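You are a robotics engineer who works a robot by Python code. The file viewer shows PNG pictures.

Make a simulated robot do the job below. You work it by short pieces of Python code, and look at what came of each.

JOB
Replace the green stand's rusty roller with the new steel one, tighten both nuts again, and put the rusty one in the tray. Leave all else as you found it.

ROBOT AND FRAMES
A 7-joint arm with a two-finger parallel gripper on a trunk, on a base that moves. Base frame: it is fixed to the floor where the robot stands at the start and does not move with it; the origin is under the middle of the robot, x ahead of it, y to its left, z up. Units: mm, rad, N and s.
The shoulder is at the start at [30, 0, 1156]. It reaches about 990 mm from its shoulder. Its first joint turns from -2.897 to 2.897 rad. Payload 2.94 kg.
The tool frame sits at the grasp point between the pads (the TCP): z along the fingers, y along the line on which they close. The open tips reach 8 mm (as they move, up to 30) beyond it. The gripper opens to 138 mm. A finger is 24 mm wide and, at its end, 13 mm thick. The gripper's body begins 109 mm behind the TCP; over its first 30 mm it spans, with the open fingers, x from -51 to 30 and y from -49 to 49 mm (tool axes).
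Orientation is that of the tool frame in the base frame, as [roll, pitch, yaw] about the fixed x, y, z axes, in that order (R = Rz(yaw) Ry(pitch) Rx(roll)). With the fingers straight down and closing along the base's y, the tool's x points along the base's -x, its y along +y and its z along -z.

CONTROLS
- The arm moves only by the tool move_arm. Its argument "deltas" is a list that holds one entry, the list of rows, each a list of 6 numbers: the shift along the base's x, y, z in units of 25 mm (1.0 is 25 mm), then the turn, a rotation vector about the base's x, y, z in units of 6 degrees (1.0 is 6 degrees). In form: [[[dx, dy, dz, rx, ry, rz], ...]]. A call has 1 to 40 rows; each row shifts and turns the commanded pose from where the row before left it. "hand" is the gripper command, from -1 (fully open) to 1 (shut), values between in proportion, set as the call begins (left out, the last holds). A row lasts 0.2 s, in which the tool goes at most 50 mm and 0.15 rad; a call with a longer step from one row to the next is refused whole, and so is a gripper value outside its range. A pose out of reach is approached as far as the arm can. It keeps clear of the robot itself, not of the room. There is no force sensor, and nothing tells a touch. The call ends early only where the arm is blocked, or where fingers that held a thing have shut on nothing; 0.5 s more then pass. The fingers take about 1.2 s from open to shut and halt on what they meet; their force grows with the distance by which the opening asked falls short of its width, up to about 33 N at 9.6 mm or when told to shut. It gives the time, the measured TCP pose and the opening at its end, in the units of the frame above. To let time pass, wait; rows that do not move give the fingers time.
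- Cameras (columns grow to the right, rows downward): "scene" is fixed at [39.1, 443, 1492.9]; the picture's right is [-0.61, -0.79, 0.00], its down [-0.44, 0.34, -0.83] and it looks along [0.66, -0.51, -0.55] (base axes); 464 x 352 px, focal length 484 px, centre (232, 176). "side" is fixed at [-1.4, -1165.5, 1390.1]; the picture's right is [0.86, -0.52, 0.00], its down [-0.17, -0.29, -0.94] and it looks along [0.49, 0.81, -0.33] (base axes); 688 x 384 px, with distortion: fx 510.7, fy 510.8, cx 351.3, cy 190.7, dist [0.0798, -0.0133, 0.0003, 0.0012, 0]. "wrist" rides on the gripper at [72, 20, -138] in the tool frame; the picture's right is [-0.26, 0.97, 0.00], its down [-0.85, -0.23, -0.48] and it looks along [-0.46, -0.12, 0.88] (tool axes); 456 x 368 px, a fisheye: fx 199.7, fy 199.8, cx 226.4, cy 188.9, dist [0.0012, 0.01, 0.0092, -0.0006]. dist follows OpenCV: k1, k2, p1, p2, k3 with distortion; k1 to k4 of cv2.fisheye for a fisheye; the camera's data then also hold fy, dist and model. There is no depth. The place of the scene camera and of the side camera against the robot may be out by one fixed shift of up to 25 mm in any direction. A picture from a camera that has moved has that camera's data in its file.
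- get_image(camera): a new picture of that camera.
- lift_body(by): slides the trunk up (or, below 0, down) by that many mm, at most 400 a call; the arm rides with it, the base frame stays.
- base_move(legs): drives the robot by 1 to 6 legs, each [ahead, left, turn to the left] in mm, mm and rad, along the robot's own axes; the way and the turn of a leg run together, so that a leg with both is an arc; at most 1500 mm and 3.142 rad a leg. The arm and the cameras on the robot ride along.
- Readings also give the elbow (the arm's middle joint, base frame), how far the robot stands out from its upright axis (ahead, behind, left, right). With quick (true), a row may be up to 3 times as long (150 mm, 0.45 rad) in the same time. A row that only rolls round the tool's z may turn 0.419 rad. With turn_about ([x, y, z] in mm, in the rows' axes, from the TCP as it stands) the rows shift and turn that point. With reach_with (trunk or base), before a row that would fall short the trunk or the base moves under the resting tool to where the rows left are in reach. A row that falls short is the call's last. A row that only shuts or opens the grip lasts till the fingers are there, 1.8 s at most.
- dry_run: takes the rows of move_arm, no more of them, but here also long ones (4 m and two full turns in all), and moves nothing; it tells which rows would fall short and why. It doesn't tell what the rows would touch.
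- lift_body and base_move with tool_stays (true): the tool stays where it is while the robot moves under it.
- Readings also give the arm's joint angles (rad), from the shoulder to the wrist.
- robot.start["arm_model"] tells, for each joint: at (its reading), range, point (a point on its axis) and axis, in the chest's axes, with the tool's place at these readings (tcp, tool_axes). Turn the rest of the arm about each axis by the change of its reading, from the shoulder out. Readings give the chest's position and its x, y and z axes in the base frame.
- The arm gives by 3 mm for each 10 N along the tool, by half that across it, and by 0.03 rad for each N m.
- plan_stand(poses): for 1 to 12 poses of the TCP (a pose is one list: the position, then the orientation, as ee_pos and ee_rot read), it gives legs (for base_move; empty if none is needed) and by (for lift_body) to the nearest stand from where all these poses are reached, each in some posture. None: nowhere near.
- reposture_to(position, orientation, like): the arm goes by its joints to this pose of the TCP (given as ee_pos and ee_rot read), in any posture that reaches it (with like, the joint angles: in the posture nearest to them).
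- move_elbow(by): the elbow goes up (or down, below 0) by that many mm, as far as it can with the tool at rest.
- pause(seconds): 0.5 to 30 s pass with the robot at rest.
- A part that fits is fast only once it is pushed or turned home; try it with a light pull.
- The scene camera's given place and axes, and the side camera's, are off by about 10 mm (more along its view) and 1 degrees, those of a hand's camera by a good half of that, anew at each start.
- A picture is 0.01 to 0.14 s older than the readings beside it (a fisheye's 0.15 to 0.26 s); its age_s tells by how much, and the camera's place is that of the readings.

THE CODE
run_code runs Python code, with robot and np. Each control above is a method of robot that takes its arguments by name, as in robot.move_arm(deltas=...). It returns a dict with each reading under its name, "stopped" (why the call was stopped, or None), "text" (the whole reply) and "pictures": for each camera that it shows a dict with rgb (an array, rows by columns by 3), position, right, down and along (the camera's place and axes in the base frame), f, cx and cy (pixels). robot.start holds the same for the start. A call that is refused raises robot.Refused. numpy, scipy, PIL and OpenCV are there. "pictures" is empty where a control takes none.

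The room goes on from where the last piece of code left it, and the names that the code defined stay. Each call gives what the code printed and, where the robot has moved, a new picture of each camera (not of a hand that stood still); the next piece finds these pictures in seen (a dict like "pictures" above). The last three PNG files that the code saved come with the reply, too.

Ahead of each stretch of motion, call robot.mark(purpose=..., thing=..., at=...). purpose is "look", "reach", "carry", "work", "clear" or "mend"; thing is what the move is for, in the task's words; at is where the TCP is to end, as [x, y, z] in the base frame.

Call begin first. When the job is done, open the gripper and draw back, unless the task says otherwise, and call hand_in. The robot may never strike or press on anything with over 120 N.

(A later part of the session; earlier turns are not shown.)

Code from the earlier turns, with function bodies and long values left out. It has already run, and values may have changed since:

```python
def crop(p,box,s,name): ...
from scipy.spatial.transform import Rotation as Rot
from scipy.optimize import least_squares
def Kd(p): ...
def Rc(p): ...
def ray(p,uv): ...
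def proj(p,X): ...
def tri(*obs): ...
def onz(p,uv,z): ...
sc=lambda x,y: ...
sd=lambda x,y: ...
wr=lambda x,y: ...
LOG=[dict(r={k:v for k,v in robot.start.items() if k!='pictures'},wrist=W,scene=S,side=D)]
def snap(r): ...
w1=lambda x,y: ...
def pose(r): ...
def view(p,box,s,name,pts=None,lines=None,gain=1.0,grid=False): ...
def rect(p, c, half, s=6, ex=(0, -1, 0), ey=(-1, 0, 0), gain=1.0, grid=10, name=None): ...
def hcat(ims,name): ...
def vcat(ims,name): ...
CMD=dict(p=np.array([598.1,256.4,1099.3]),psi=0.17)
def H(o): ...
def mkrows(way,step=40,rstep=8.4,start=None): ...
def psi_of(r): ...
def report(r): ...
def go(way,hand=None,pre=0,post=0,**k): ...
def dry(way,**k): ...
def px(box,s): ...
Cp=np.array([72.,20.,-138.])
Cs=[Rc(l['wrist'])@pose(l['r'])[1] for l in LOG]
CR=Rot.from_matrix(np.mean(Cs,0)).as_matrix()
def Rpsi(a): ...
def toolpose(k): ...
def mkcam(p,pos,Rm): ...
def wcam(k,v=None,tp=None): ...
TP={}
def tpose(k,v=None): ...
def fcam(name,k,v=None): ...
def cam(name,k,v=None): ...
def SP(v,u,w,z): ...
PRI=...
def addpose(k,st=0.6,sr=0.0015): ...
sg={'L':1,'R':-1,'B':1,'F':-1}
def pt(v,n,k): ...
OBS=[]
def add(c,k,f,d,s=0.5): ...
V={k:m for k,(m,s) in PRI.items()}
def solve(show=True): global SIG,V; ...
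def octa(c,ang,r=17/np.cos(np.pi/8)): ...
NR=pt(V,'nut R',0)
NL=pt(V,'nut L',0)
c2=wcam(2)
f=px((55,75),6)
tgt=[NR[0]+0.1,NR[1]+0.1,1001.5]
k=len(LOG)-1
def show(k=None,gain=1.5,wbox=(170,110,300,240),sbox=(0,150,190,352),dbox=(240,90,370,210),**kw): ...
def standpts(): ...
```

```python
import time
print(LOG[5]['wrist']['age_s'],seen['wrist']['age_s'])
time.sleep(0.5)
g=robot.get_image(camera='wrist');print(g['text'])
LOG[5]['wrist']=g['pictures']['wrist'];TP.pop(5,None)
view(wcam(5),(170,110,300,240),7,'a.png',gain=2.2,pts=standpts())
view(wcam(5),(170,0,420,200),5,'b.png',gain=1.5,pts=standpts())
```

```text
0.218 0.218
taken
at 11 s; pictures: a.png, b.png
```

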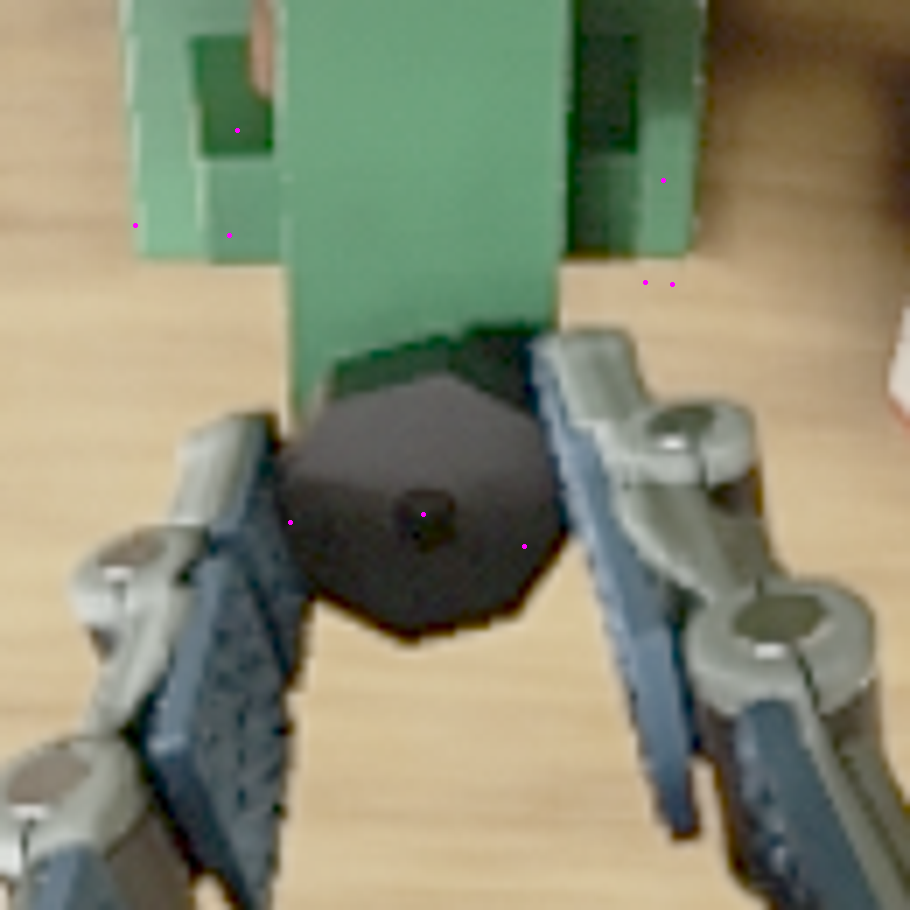

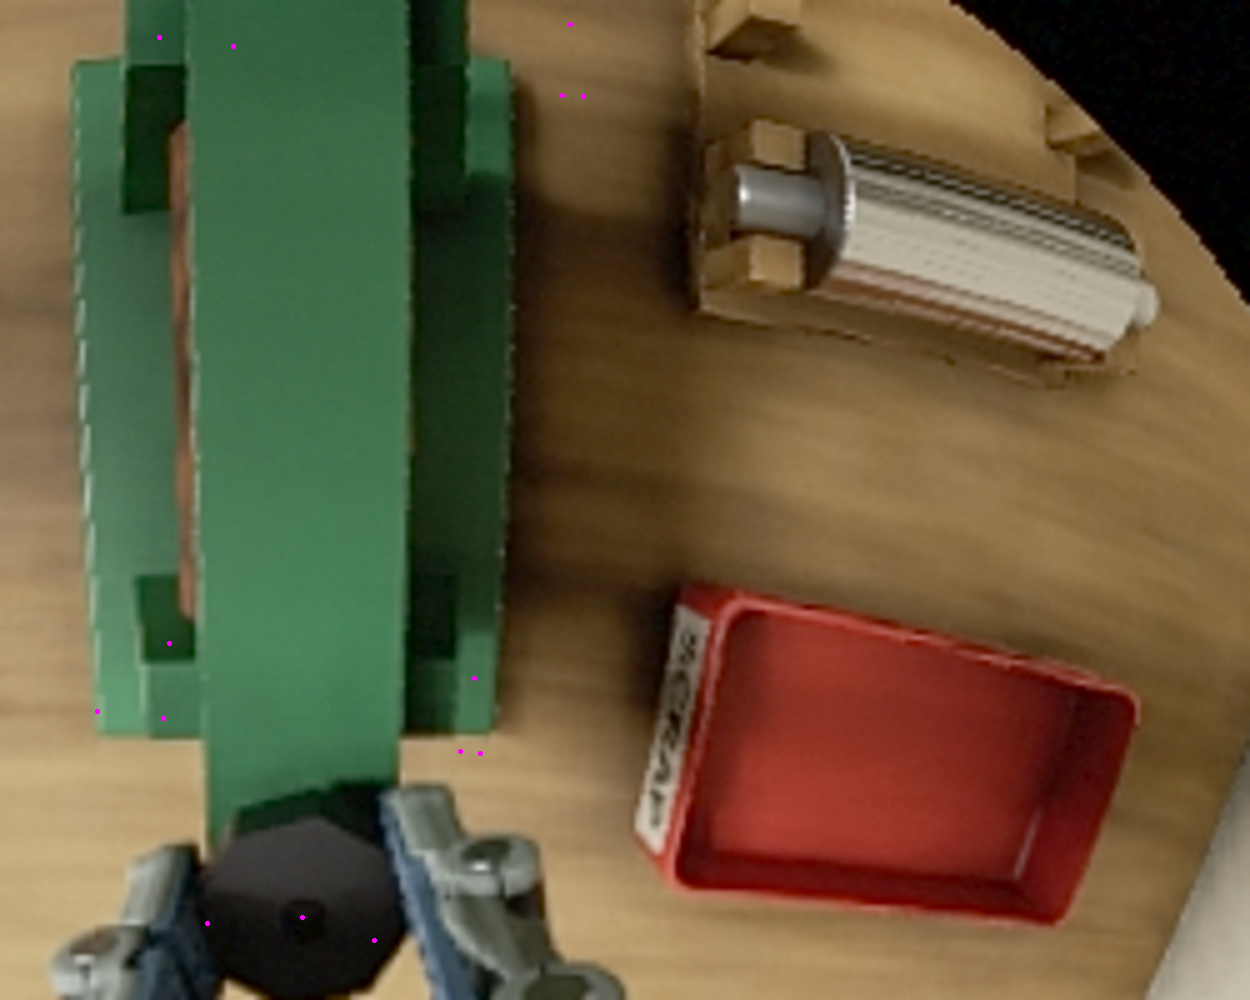

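```python
r=robot.pause(seconds=0.5);report(r)
g=robot.get_image(camera='wrist')
LOG[5]['wrist']=g['pictures']['wrist'];TP.pop(5,None)
view(wcam(5),(170,110,300,240),7,'a.png',gain=2.2,pts=standpts())
view(wcam(5),(170,0,420,200),5,'b.png',gain=1.5,pts=standpts())
```

```text
stop None | t 11.3 | pos [ 638.5  184.9 1001.1] err [ 1.6 -0.1 -0.4] | psi -56.6 (cmd -56.7) | tilt [-0.0011 -0.0031] | open 35.4 | q [-0.03  0.37 -0.17  1.93  0.08  0.85  0.81]
at 11 s; pictures: scene, wrist, side, a.png, b.png
```

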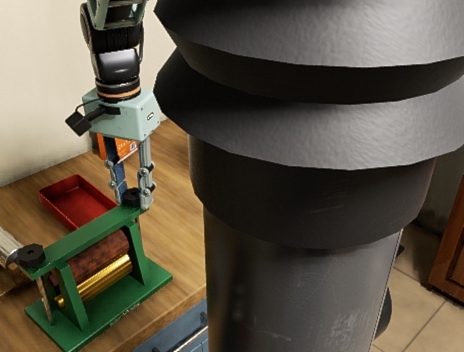

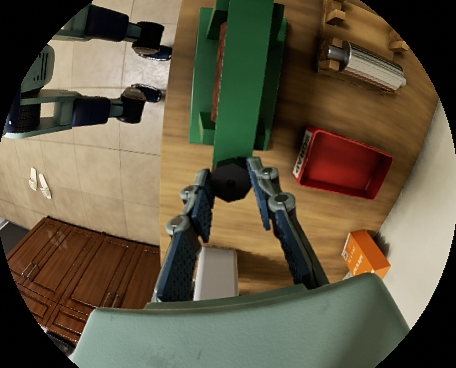

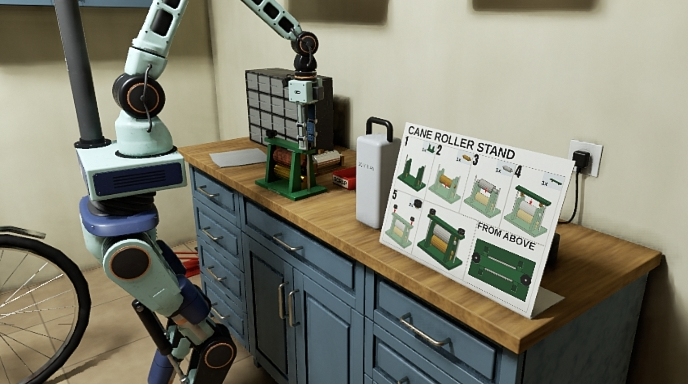

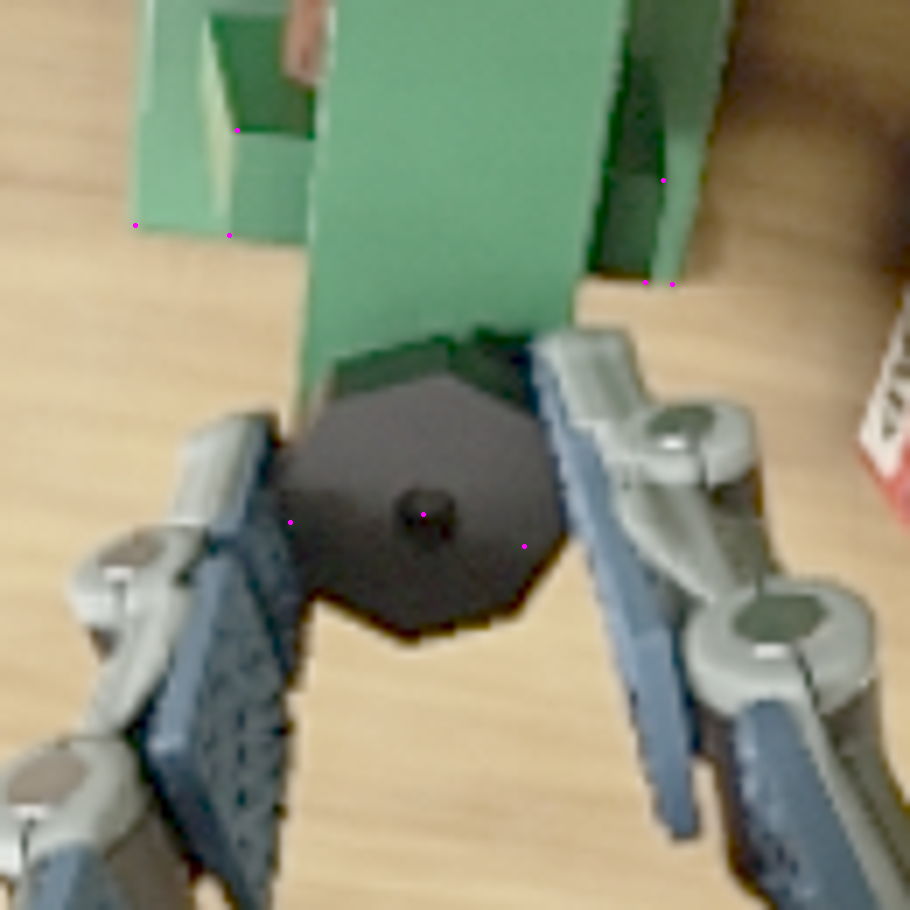

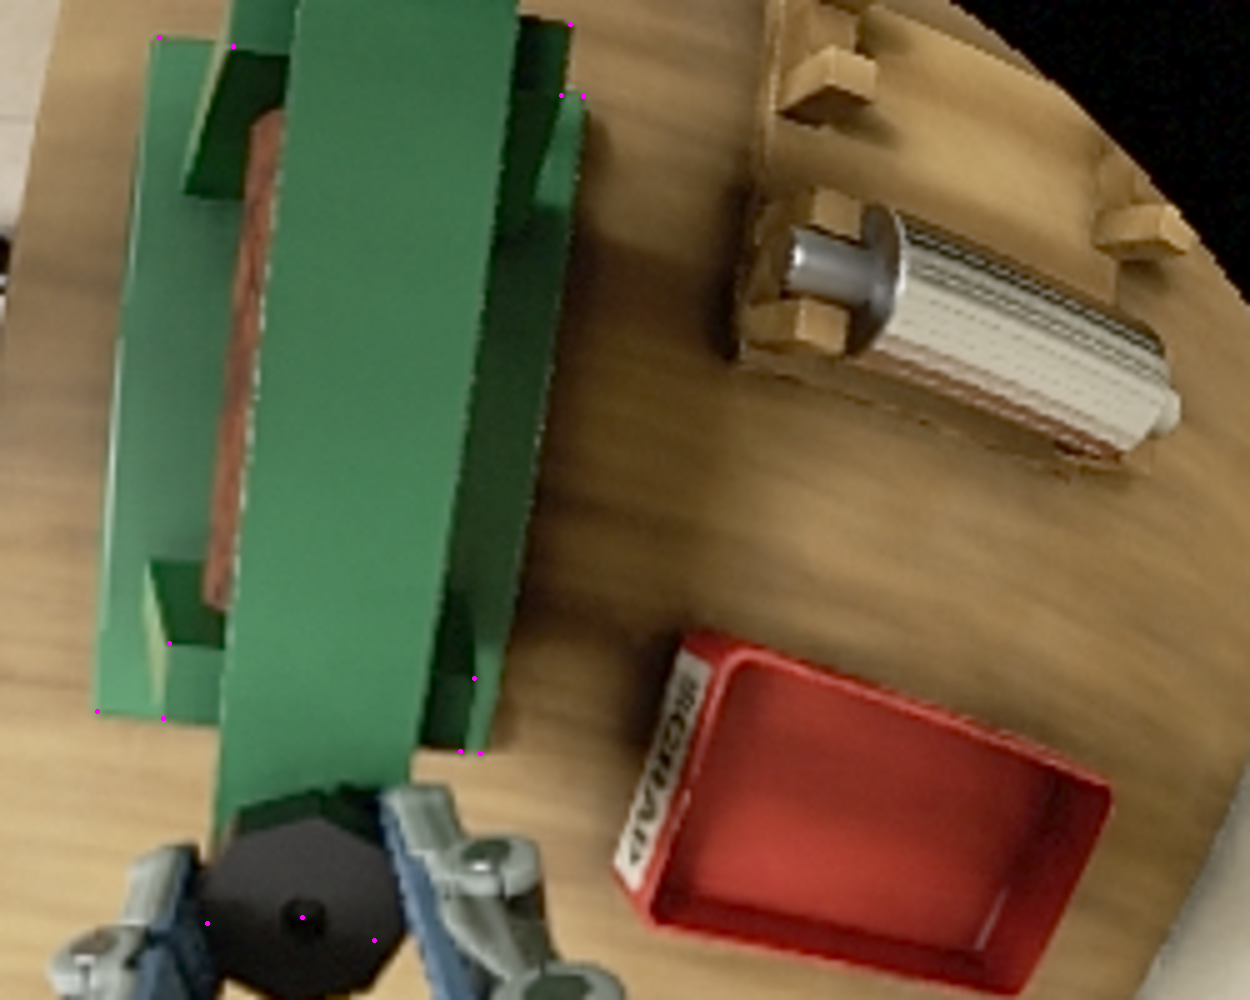

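```python
print({k:round(V[k],4) for k in V if '_' in k})
view(wcam(4),(40,80,260,210),6,'a.png',gain=1.6,pts=standpts())
view(wcam(4),(40,80,260,210),6,'b.png',gain=1.6)
view(wcam(5),(175,0,305,210),6,'c.png',gain=1.8)
```

```text
{'p0_0': np.float64(0.4082), 'p0_1': np.float64(0.1439), 'p0_2': np.float64(0.1502), 'p0_3': np.float64(0.0005), 'p0_4': np.float64(-0.0003), 'p0_5': np.float64(-0.001), 'p1_0': np.float64(0.2098), 'p1_1': np.float64(-0.0003), 'p1_2': np.float64(-0.0987), 'p1_3': np.float64(0.0004), 'p1_4': np.float64(-0.0003), 'p1_5': np.float64(-0.002), 'p2_0': np.float64(-0.7199), 'p2_1': np.float64(-0.1455), 'p2_2': np.float64(-0.033), 'p2_3': np.float64(0.0011), 'p2_4': np.float64(0.0003), 'p2_5': np.float64(0.0165)}
at 11 s; pictures: a.png, b.png, c.png
```

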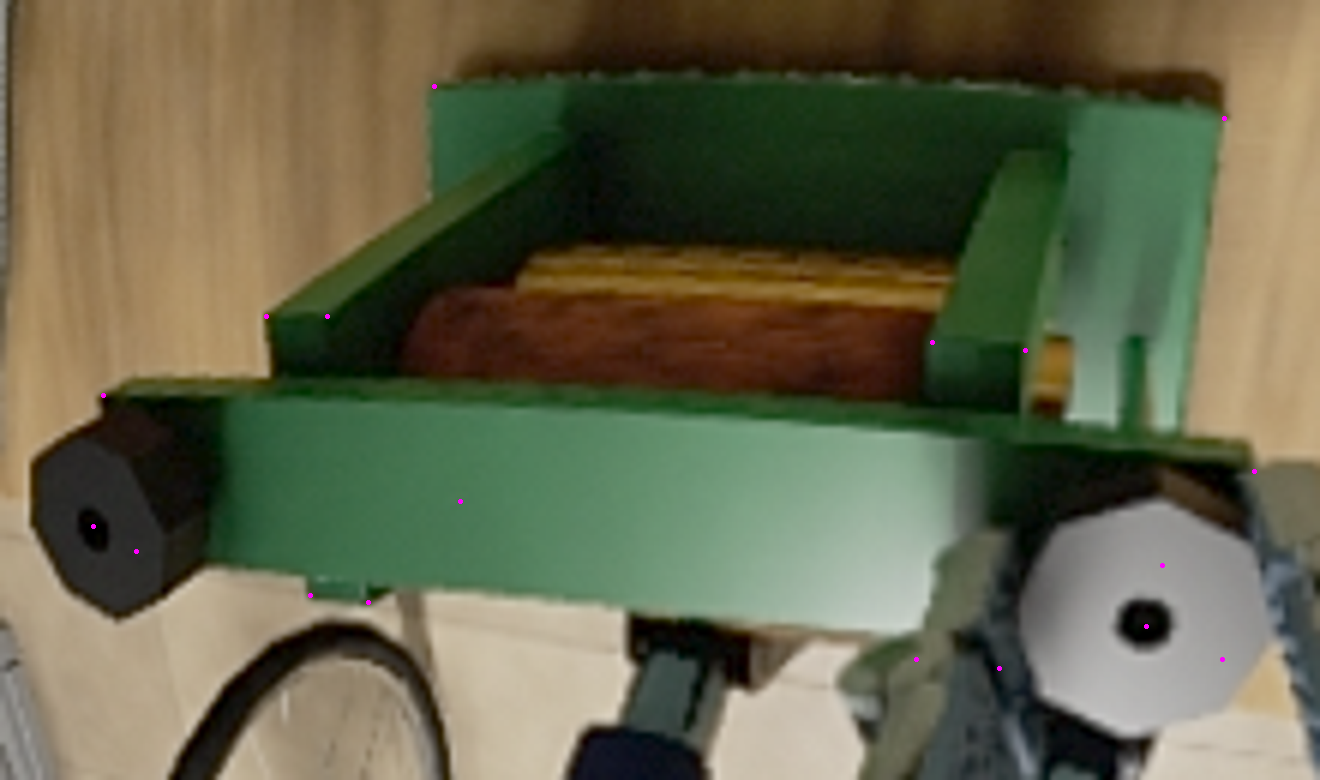

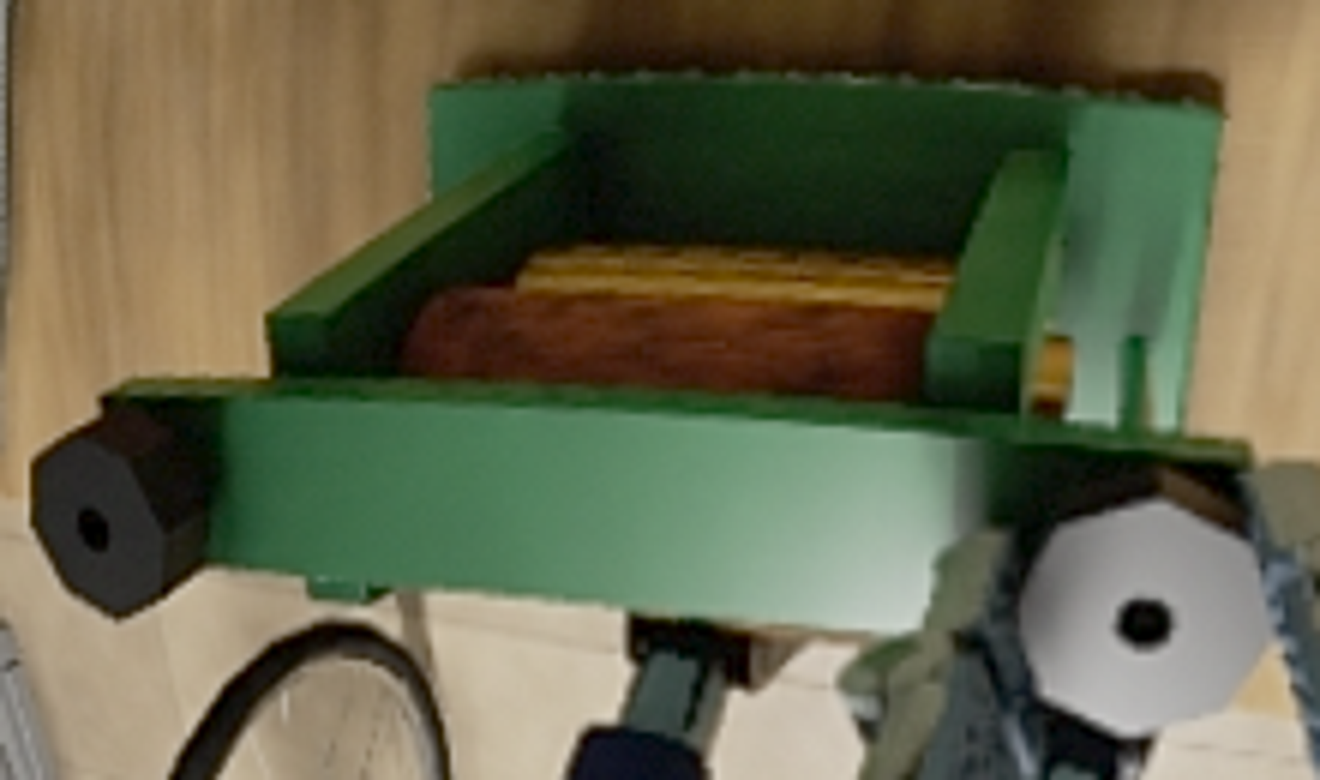

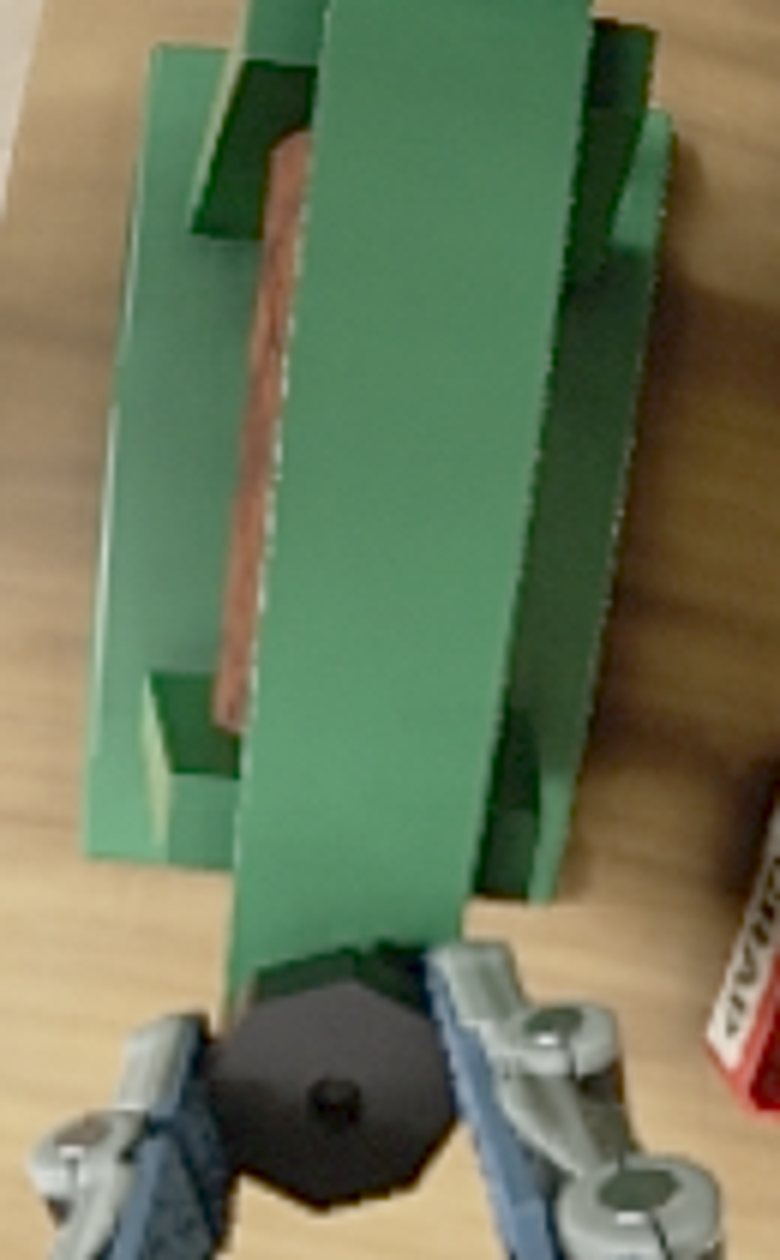

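```python
addpose(2,1.2,0.002);PRI['p2_5']=(0.015,0.03);addpose(4);addpose(5)
OBS=[o for o in OBS if not(o[0]!='wrist' and o[1]==2 and isinstance(o[2],tuple))]
add('wrist',4,px((40,80),6),{'nut L':(93,529),'nut R':(1145,622),'base BL':(430,89),'base BR':(1222,115),'co BL':(267,316),'ci BL':(327,317),'co FL':(309,596),'ci FL':(367,602),'ci BR':(928,338),'co BR':(1022,345),'bar BL':(102,398),'bar BR':(1252,468)})
add('wrist',5,px((175,0),6),{'nut R':(336,1103),'base FL':(152,45),'base FR':(85,856),'base BR':(552,904),'base BL':(670,112),'ci FL':(246,59),'co BL':(657,29),'ci FR':(172,773),'co FR':(166,864),'ci BR':(539,813),'co BR':(528,901)})
solve()
print(pt(V,'nut R',0),pt(V,'nut L',0),tpose(4)[0],tpose(5)[0])
p=CMD['p']
dry([(p+[0,0,2],168.3,40,20)])
```

```text
cx 617.5±0.4, cy 276.7±0.4, th 12.12±0.2, a 93.85±0.3, zn 989.7±0.9, bl 109±0.5, bw 16.65±0.3, zb 966.5±1, ci 56.62±0.3, co 71.58±0.3, cw 29.11±0.2, zc 955.3±1, Bl 108.6±0.5, Bw 63.43±0.4, zB 829.3±1, pw 11.15±0.2, e138 7.982±0.5, e57 28.94±1, w0 3.824±0.4, scene0 -21.06±4, side0 0.6283±1e+01, w1 -2.867±0.4, scene1 3.312±4, side1 0.5507±9, w2 -0.7259±0.7, scene2 -22±4, side2 -34.52±1e+01, w3 0.009087±0.002, scene3 0.0112±0.005, side3 -0.00254±0.007, w4 0.001011±0.002, scene4 0.009332±0.005, side4 0.01231±0.007, w5 0.002437±0.002, scene5 0.01311±0.004, side5 0.0116±0.005
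rms 0.6493757016336269
('wrist', 2, ('tip', -1, -28.7, 'e57')) [0.2 1.3]
[637.18992447 184.90658826 989.67122697] [597.79479987 368.42605648 989.67122697] [ 637.38838305  184.89095604 1001.63171055] [ 637.08493763  185.09876882 1001.41231243]
every row is in reach
at 11 s; pictures: scene, wrist, side
```

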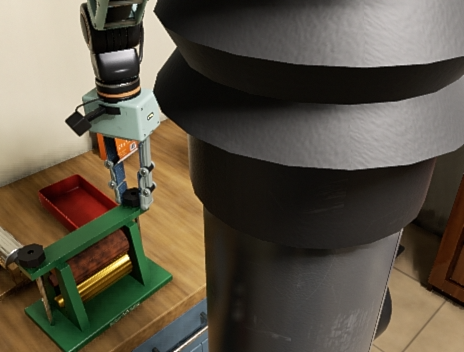

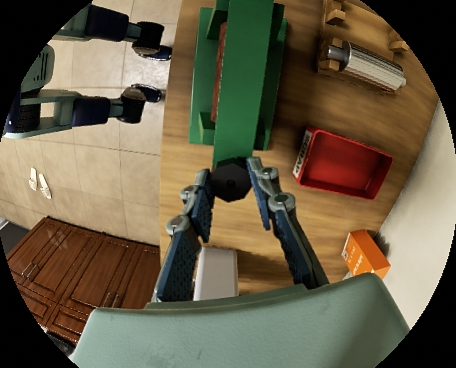

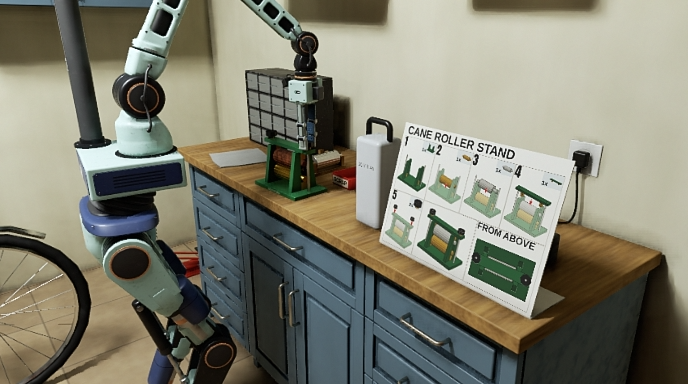

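```python
p=CMD['p'].copy()
robot.mark(purpose='work',thing='right nut',at=list(p+[0,0,2]))
try:
    r=go([(p+[0,0,2],168.3,40,20)],post=1)
except robot.Refused as ex:
    print('refused',ex)
    r=go([(p+[0,0,1],-49,40,8.4),(p+[0,0,1],160.3,40,20),(p+[0,0,2],168.3,40,8.4)],post=1)
print(r['text'])
show(pts=standpts(),wbox=(140,110,300,260),sbox=(90,160,170,240),dbox=(280,110,340,170))
```

```text
stop None | t 14.0 | pos [ 637.6  185.7 1001.6] err [ 0.7  0.7 -1.9] | psi 168.5 (cmd 168.3) | tilt [-0.0014  0.0029] | open 35.4 | q [ 0.62  0.42  0.62  1.94 -0.31  0.88 -2.79]
snap 6
time: 14.0
ee_pos: [637.6, 185.7, 1001.6]
ee_rot: [-3.139, 0.002, -0.201]
opening: 35.4
joint angles: [0.623, 0.424, 0.616, 1.936, -0.312, 0.878, -2.786]
elbow: [347.3, 150.1, 1474.4]
joints allow a turn about the tool's z of: [6.283, -0.873]
trunk travel left (down, up): [-377.0, 77.0]
robot x, y, heading: [164.7, 234.5, 0.006]
stands out: [562.0, 283.0, 283.0, 283.0]
chest position: [166.3, 235.1, 1156.4]
chest axes: [[1.0, 0.003, 0.0], [-0.003, 1.0, -0.0002], [0.0, 0.0002, 1.0]]
boxes (140, 110, 300, 260) 5 (90, 160, 170, 240) 11 (280, 110, 340, 170) 15
at 14 s; pictures: scene, wrist, side, a.png, b.png, c.png
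```

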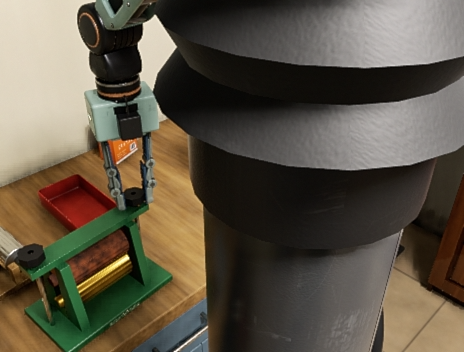

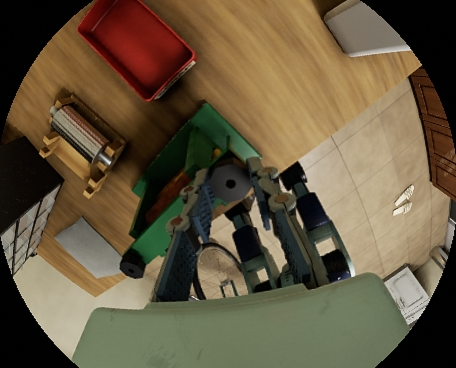

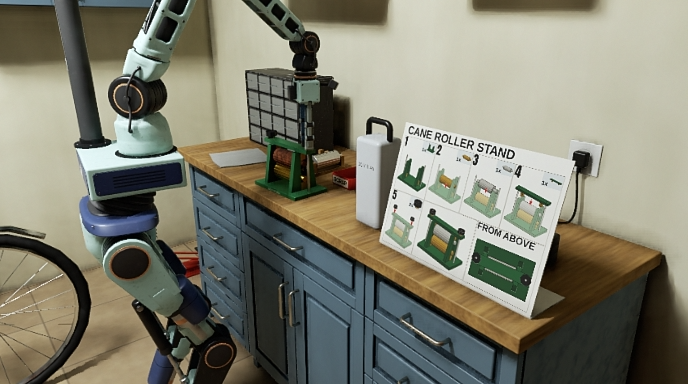

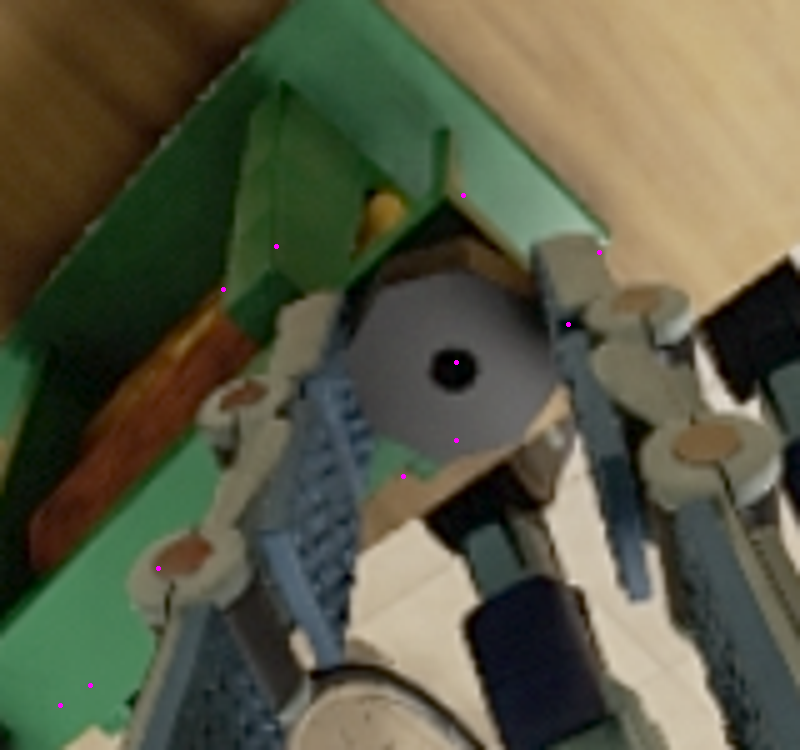

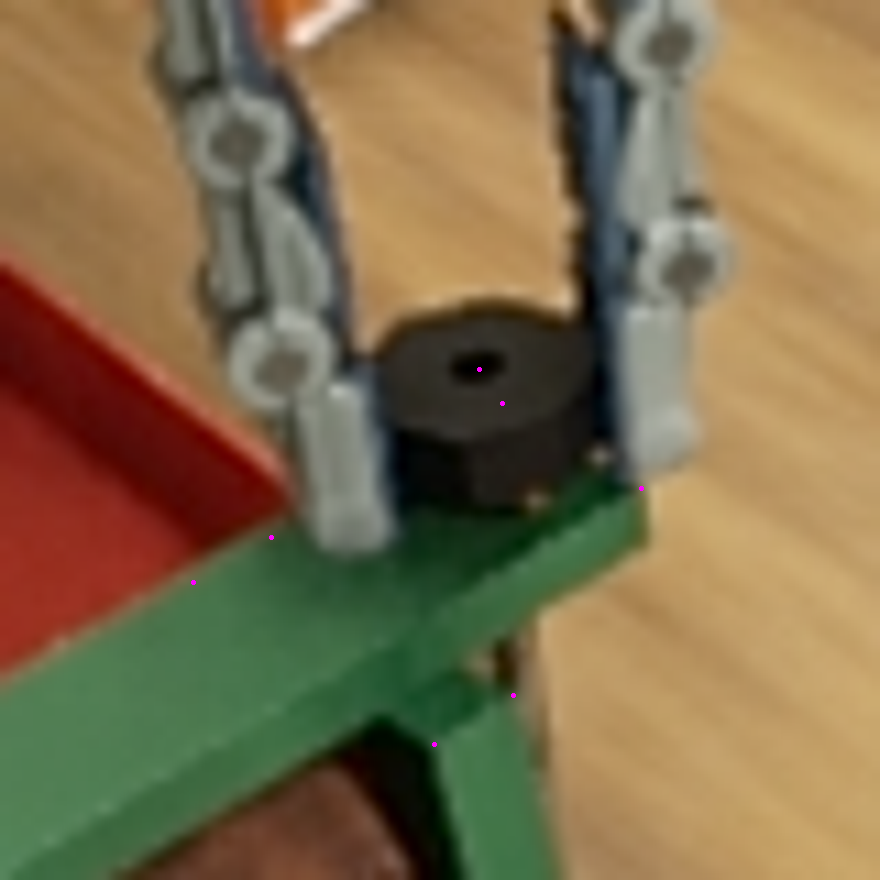

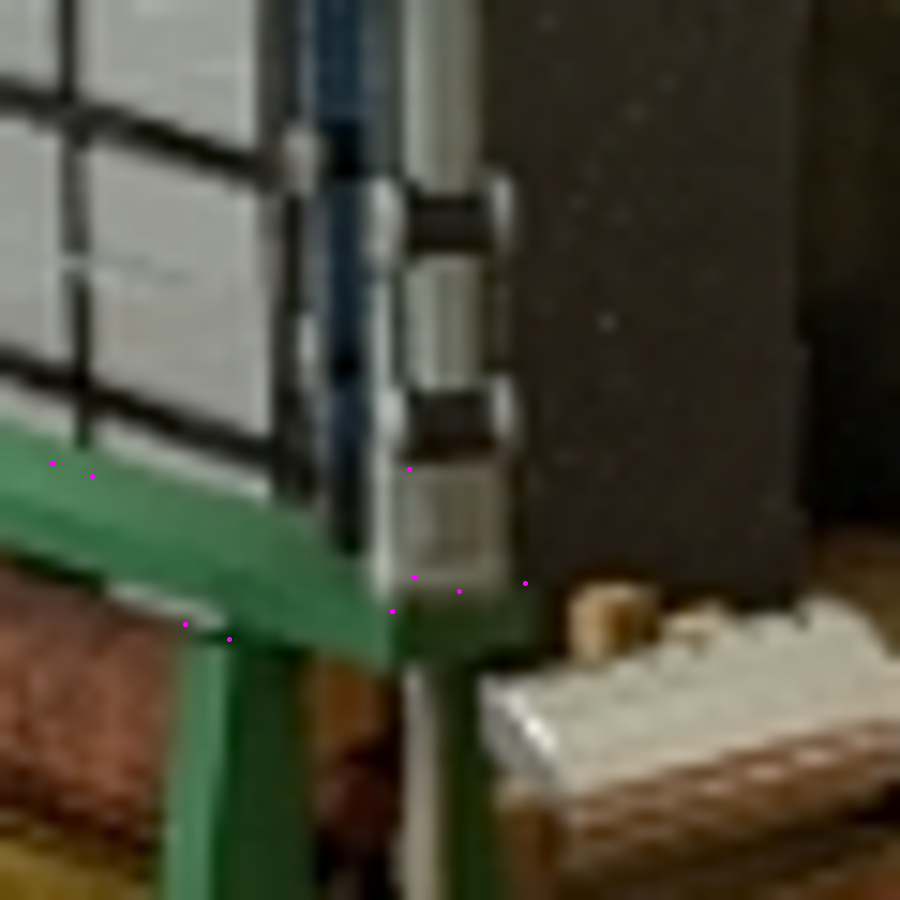

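```python
LOG[6]['contact']=True;TP.pop(6,None)
AX=np.array([637.0,185.0])
def stroke(ax,z0,z1,a0,a1):
    go([([*ax,z0],a0,40,23.9)],hand=H(50),pre=1)
    r=go([([*ax,z1],a1,40,23.9)],hand=1,pre=1,post=1); LOG[-1]['contact']=True
    return r
robot.mark(purpose='work',thing='right nut',at=[*AX,1005.4])
r=stroke(AX,1002.4,1005.4,-191.7,168.3)
show(pts=standpts(),wbox=(140,110,300,260),sbox=(90,160,170,240),dbox=(280,110,340,170))
```

```text
stop None | t 18.3 | pos [ 637.4  185.3 1002. ] err [ 0.4  0.3 -0.4] | psi -192.1 (cmd -191.7) | tilt [-0.0011 -0.0004] | open 50.1 | q [-0.44  0.44 -0.68  1.93  0.35  0.89  2.94]
snap 7
stop None | t 22.6 | pos [ 637.1  184.8 1003.2] err [ 0.1 -0.2 -2.2] | psi 168.2 (cmd 168.3) | tilt [-0.0042 -0.0007] | open 34.9 | q [ 0.6   0.42  0.59  1.93 -0.3   0.88 -2.79]
snap 8
boxes (140, 110, 300, 260) 5 (90, 160, 170, 240) 11 (280, 110, 340, 170) 15
at 23 s; pictures: scene, wrist, side, a.png, b.png, c.png
```

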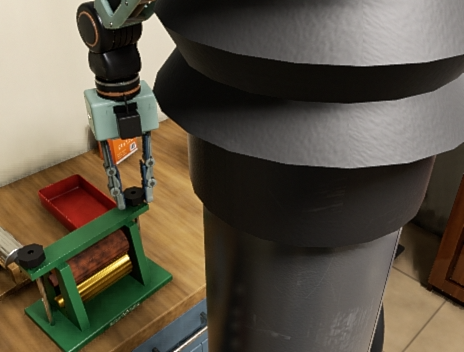

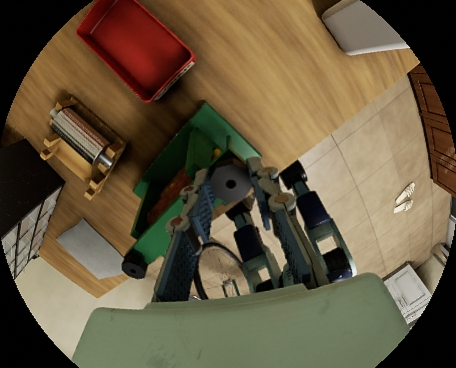

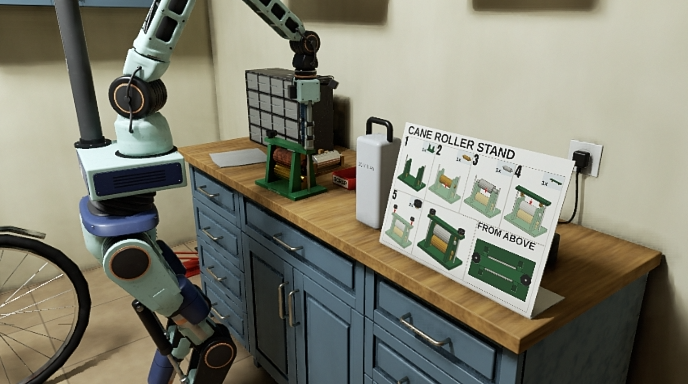

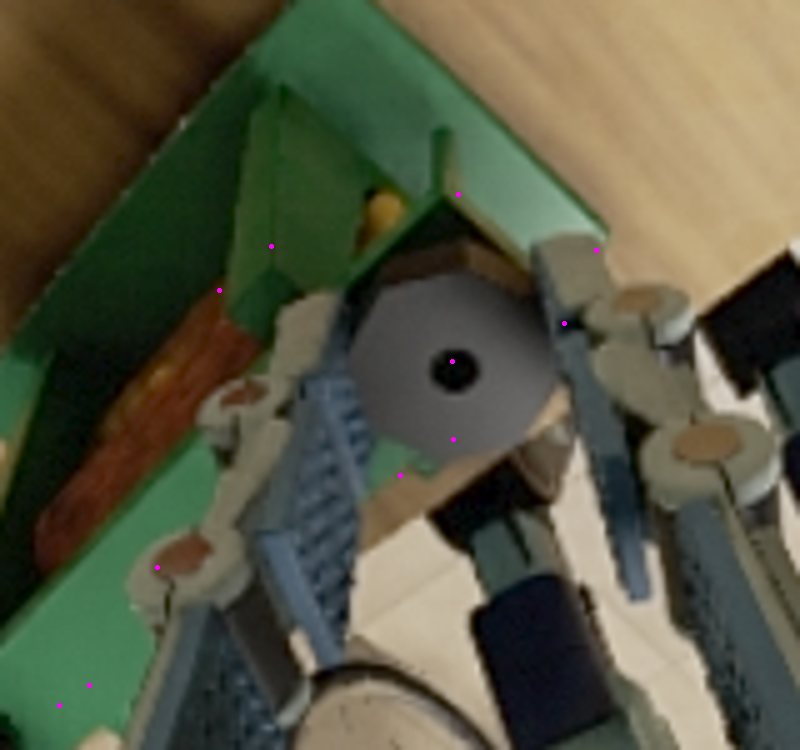

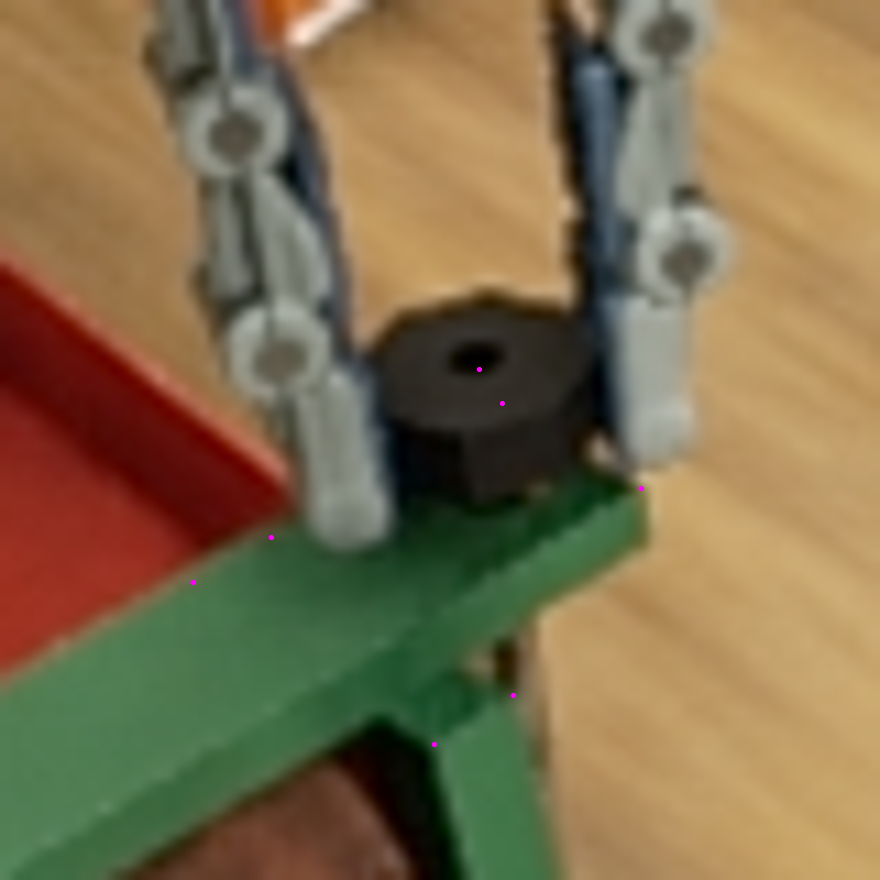

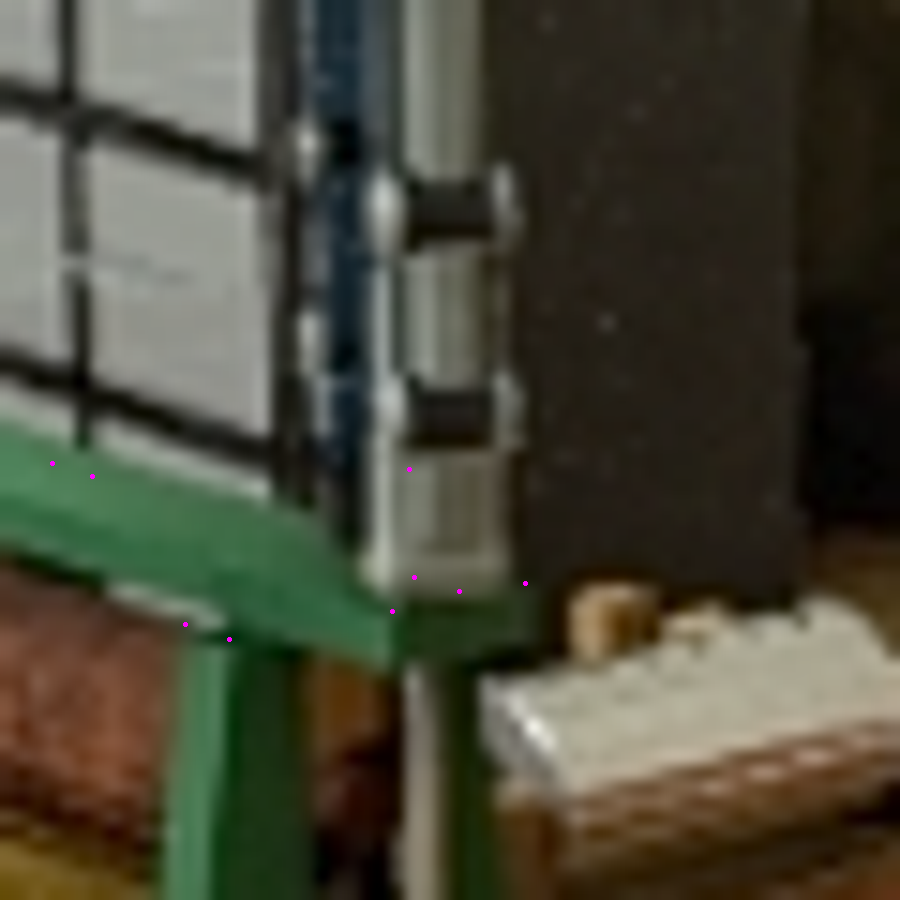

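```python
robot.mark(purpose='work',thing='right nut',at=[*AX,1007.2])
r=stroke(AX,1003.8,1007.2,-191.7,168.3)
show(pts=standpts(),wbox=(140,110,300,260),sbox=(90,160,170,240),dbox=(280,110,340,170))
```

```text
stop None | t 26.6 | pos [ 637.6  184.6 1003.6] err [ 0.6 -0.4 -0.2] | psi -191.8 (cmd -191.7) | tilt [-0.0042 -0.0007] | open 49.9 | q [-0.45  0.44 -0.69  1.93  0.35  0.9   2.93]
snap 9
stop None | t 30.9 | pos [ 638.   184.5 1004.6] err [ 1.  -0.5 -2.6] | psi 168.5 (cmd 168.3) | tilt [-0.004   0.0002] | open 35.2 | q [ 0.59  0.41  0.57  1.93 -0.29  0.88 -2.8 ]
snap 10
boxes (140, 110, 300, 260) 5 (90, 160, 170, 240) 11 (280, 110, 340, 170) 15
at 31 s; pictures: scene, wrist, side, a.png, b.png, c.png
```

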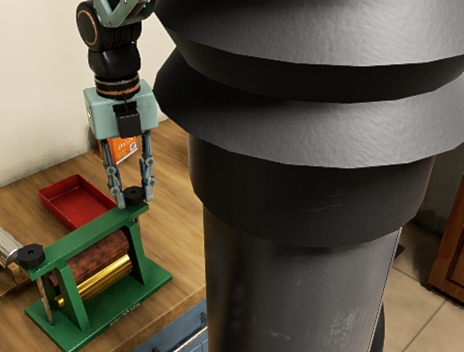

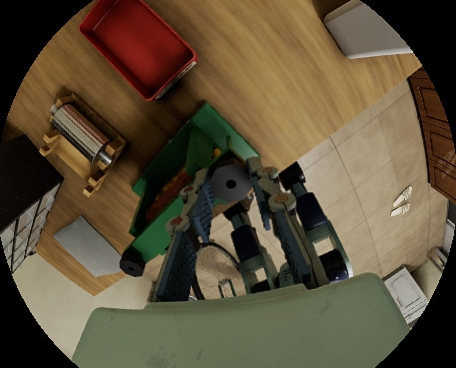

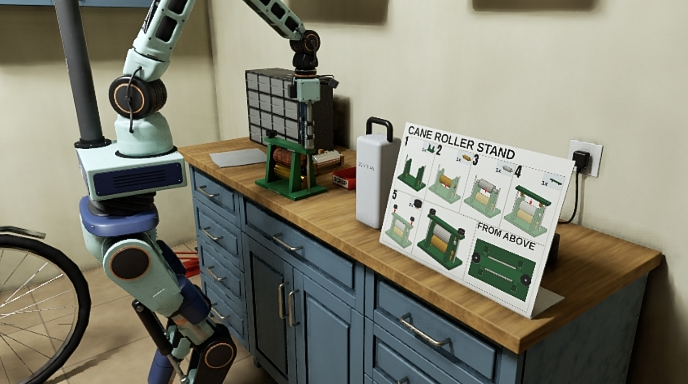

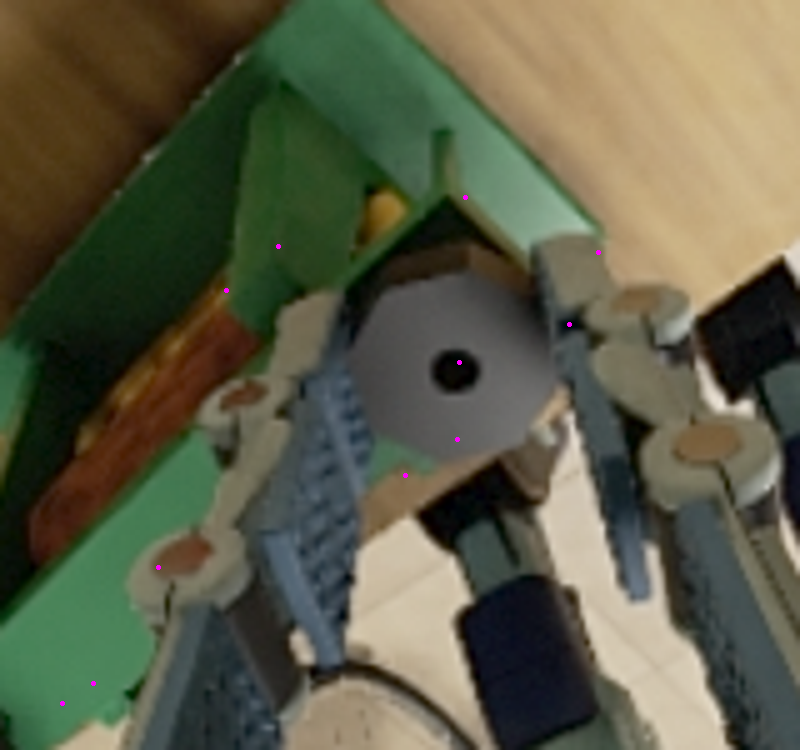

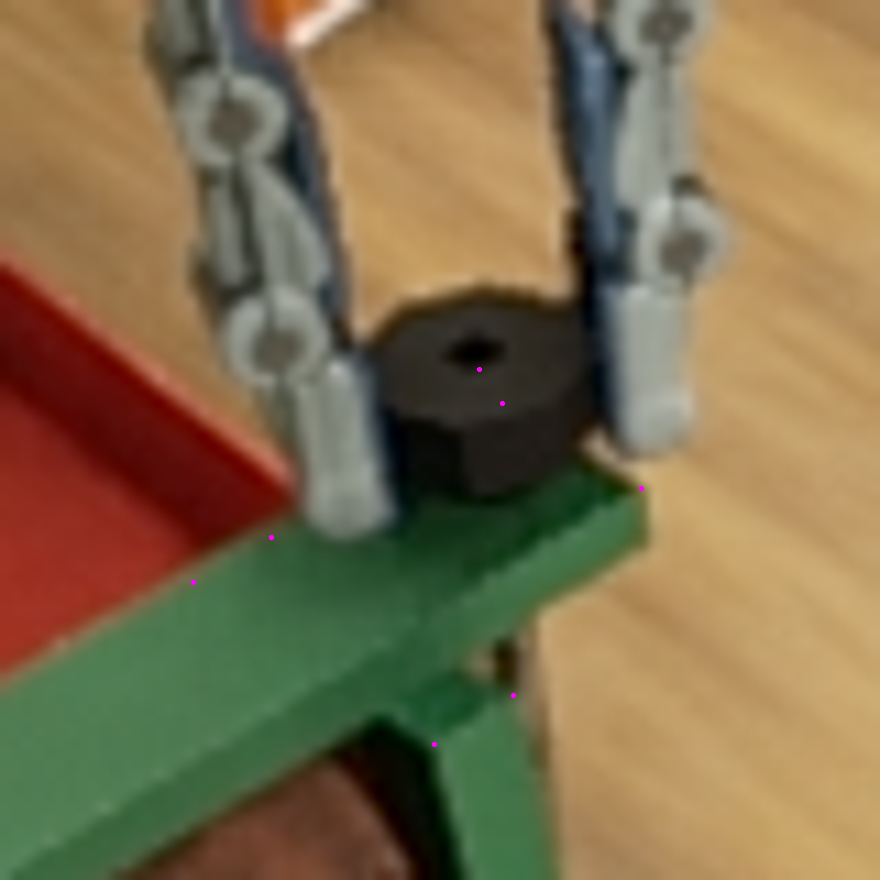

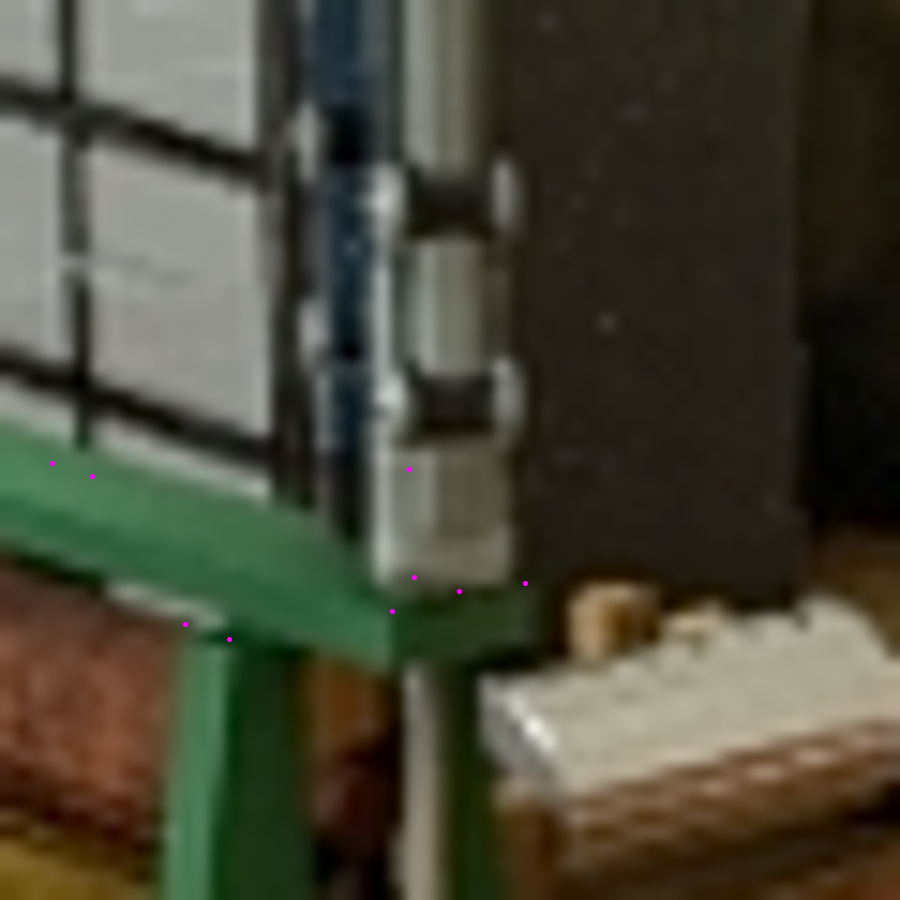

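```python
def hole(p,uv,rad):
    g=p['rgb'].astype(float).mean(2); uv=np.array(uv,float)
    for it in range(5):
        Y,X=np.mgrid[0:g.shape[0],0:g.shape[1]]; m=((X-uv[0])/rad[0])**2+((Y-uv[1])/rad[1])**2<=1
        bg=np.percentile(g[m],75); w=np.clip(bg*0.85-g[m],0,None); uv=np.array([(X[m]*w).sum(),(Y[m]*w).sum()])/w.sum()
    return uv
def nutz(k,ax,z):
    c=fcam('scene',k); uv=hole(c,proj(c,[*ax,z])[0],(5,3.6)); a=proj(c,[*ax,z])[0]; d=proj(c,[*ax,z+1])[0]-a
    return round(z+(uv-a)@d/(d@d),2)
print([(k,nutz(k,AX,991)) for k in (0,1,2,6,7,8,9,10)])
z=1005.0;turns=2.875
for i in range(3):
    robot.mark(purpose='work',thing='right nut',at=[*AX,z+3.3])
    r=stroke(AX,z,z+3.3,-191.7,168.3);turns+=1;k=len(LOG)-1
    rise=r['ee_pos'][2]-LOG[-2]['r']['ee_pos'][2]
    print('turns',turns,'rise',round(rise,1),nutz(k-1,AX,z-12),nutz(k,AX,z-10.5))
    z+=1.25
    if r['stopped'] or rise>2.3 or rise<0.5: break
show(pts=standpts(),wbox=(140,110,300,260),sbox=(90,160,170,240),dbox=(280,110,340,170))
```

```text
[(0, np.float64(989.67)), (1, np.float64(989.67)), (2, np.float64(989.73)), (6, np.float64(990.33)), (7, np.float64(990.38)), (8, np.float64(991.98)), (9, np.float64(991.99)), (10, np.float64(993.04))]
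stop None | t 35.0 | pos [ 637.6  184.1 1004.6] err [ 0.6 -0.9 -0.4] | psi -191.9 (cmd -191.7) | tilt [0.0021 0.0053] | open 50.0 | q [-0.43  0.43 -0.66  1.93  0.34  0.89  2.94]
snap 11
stop None | t 39.5 | pos [ 637.1  185.1 1009.5] err [0.1 0.1 1.2] | psi 168.4 (cmd 168.3) | tilt [-0.0017 -0.0033] | open 35.3 | q [ 0.6   0.4   0.58  1.93 -0.29  0.89 -2.8 ]
snap 12
turns 3.875 rise 4.9 992.96 996.06
boxes (140, 110, 300, 260) 5 (90, 160, 170, 240) 11 (280, 110, 340, 170) 15
at 39 s; pictures: scene, wrist, side, a.png, b.png, c.png
```

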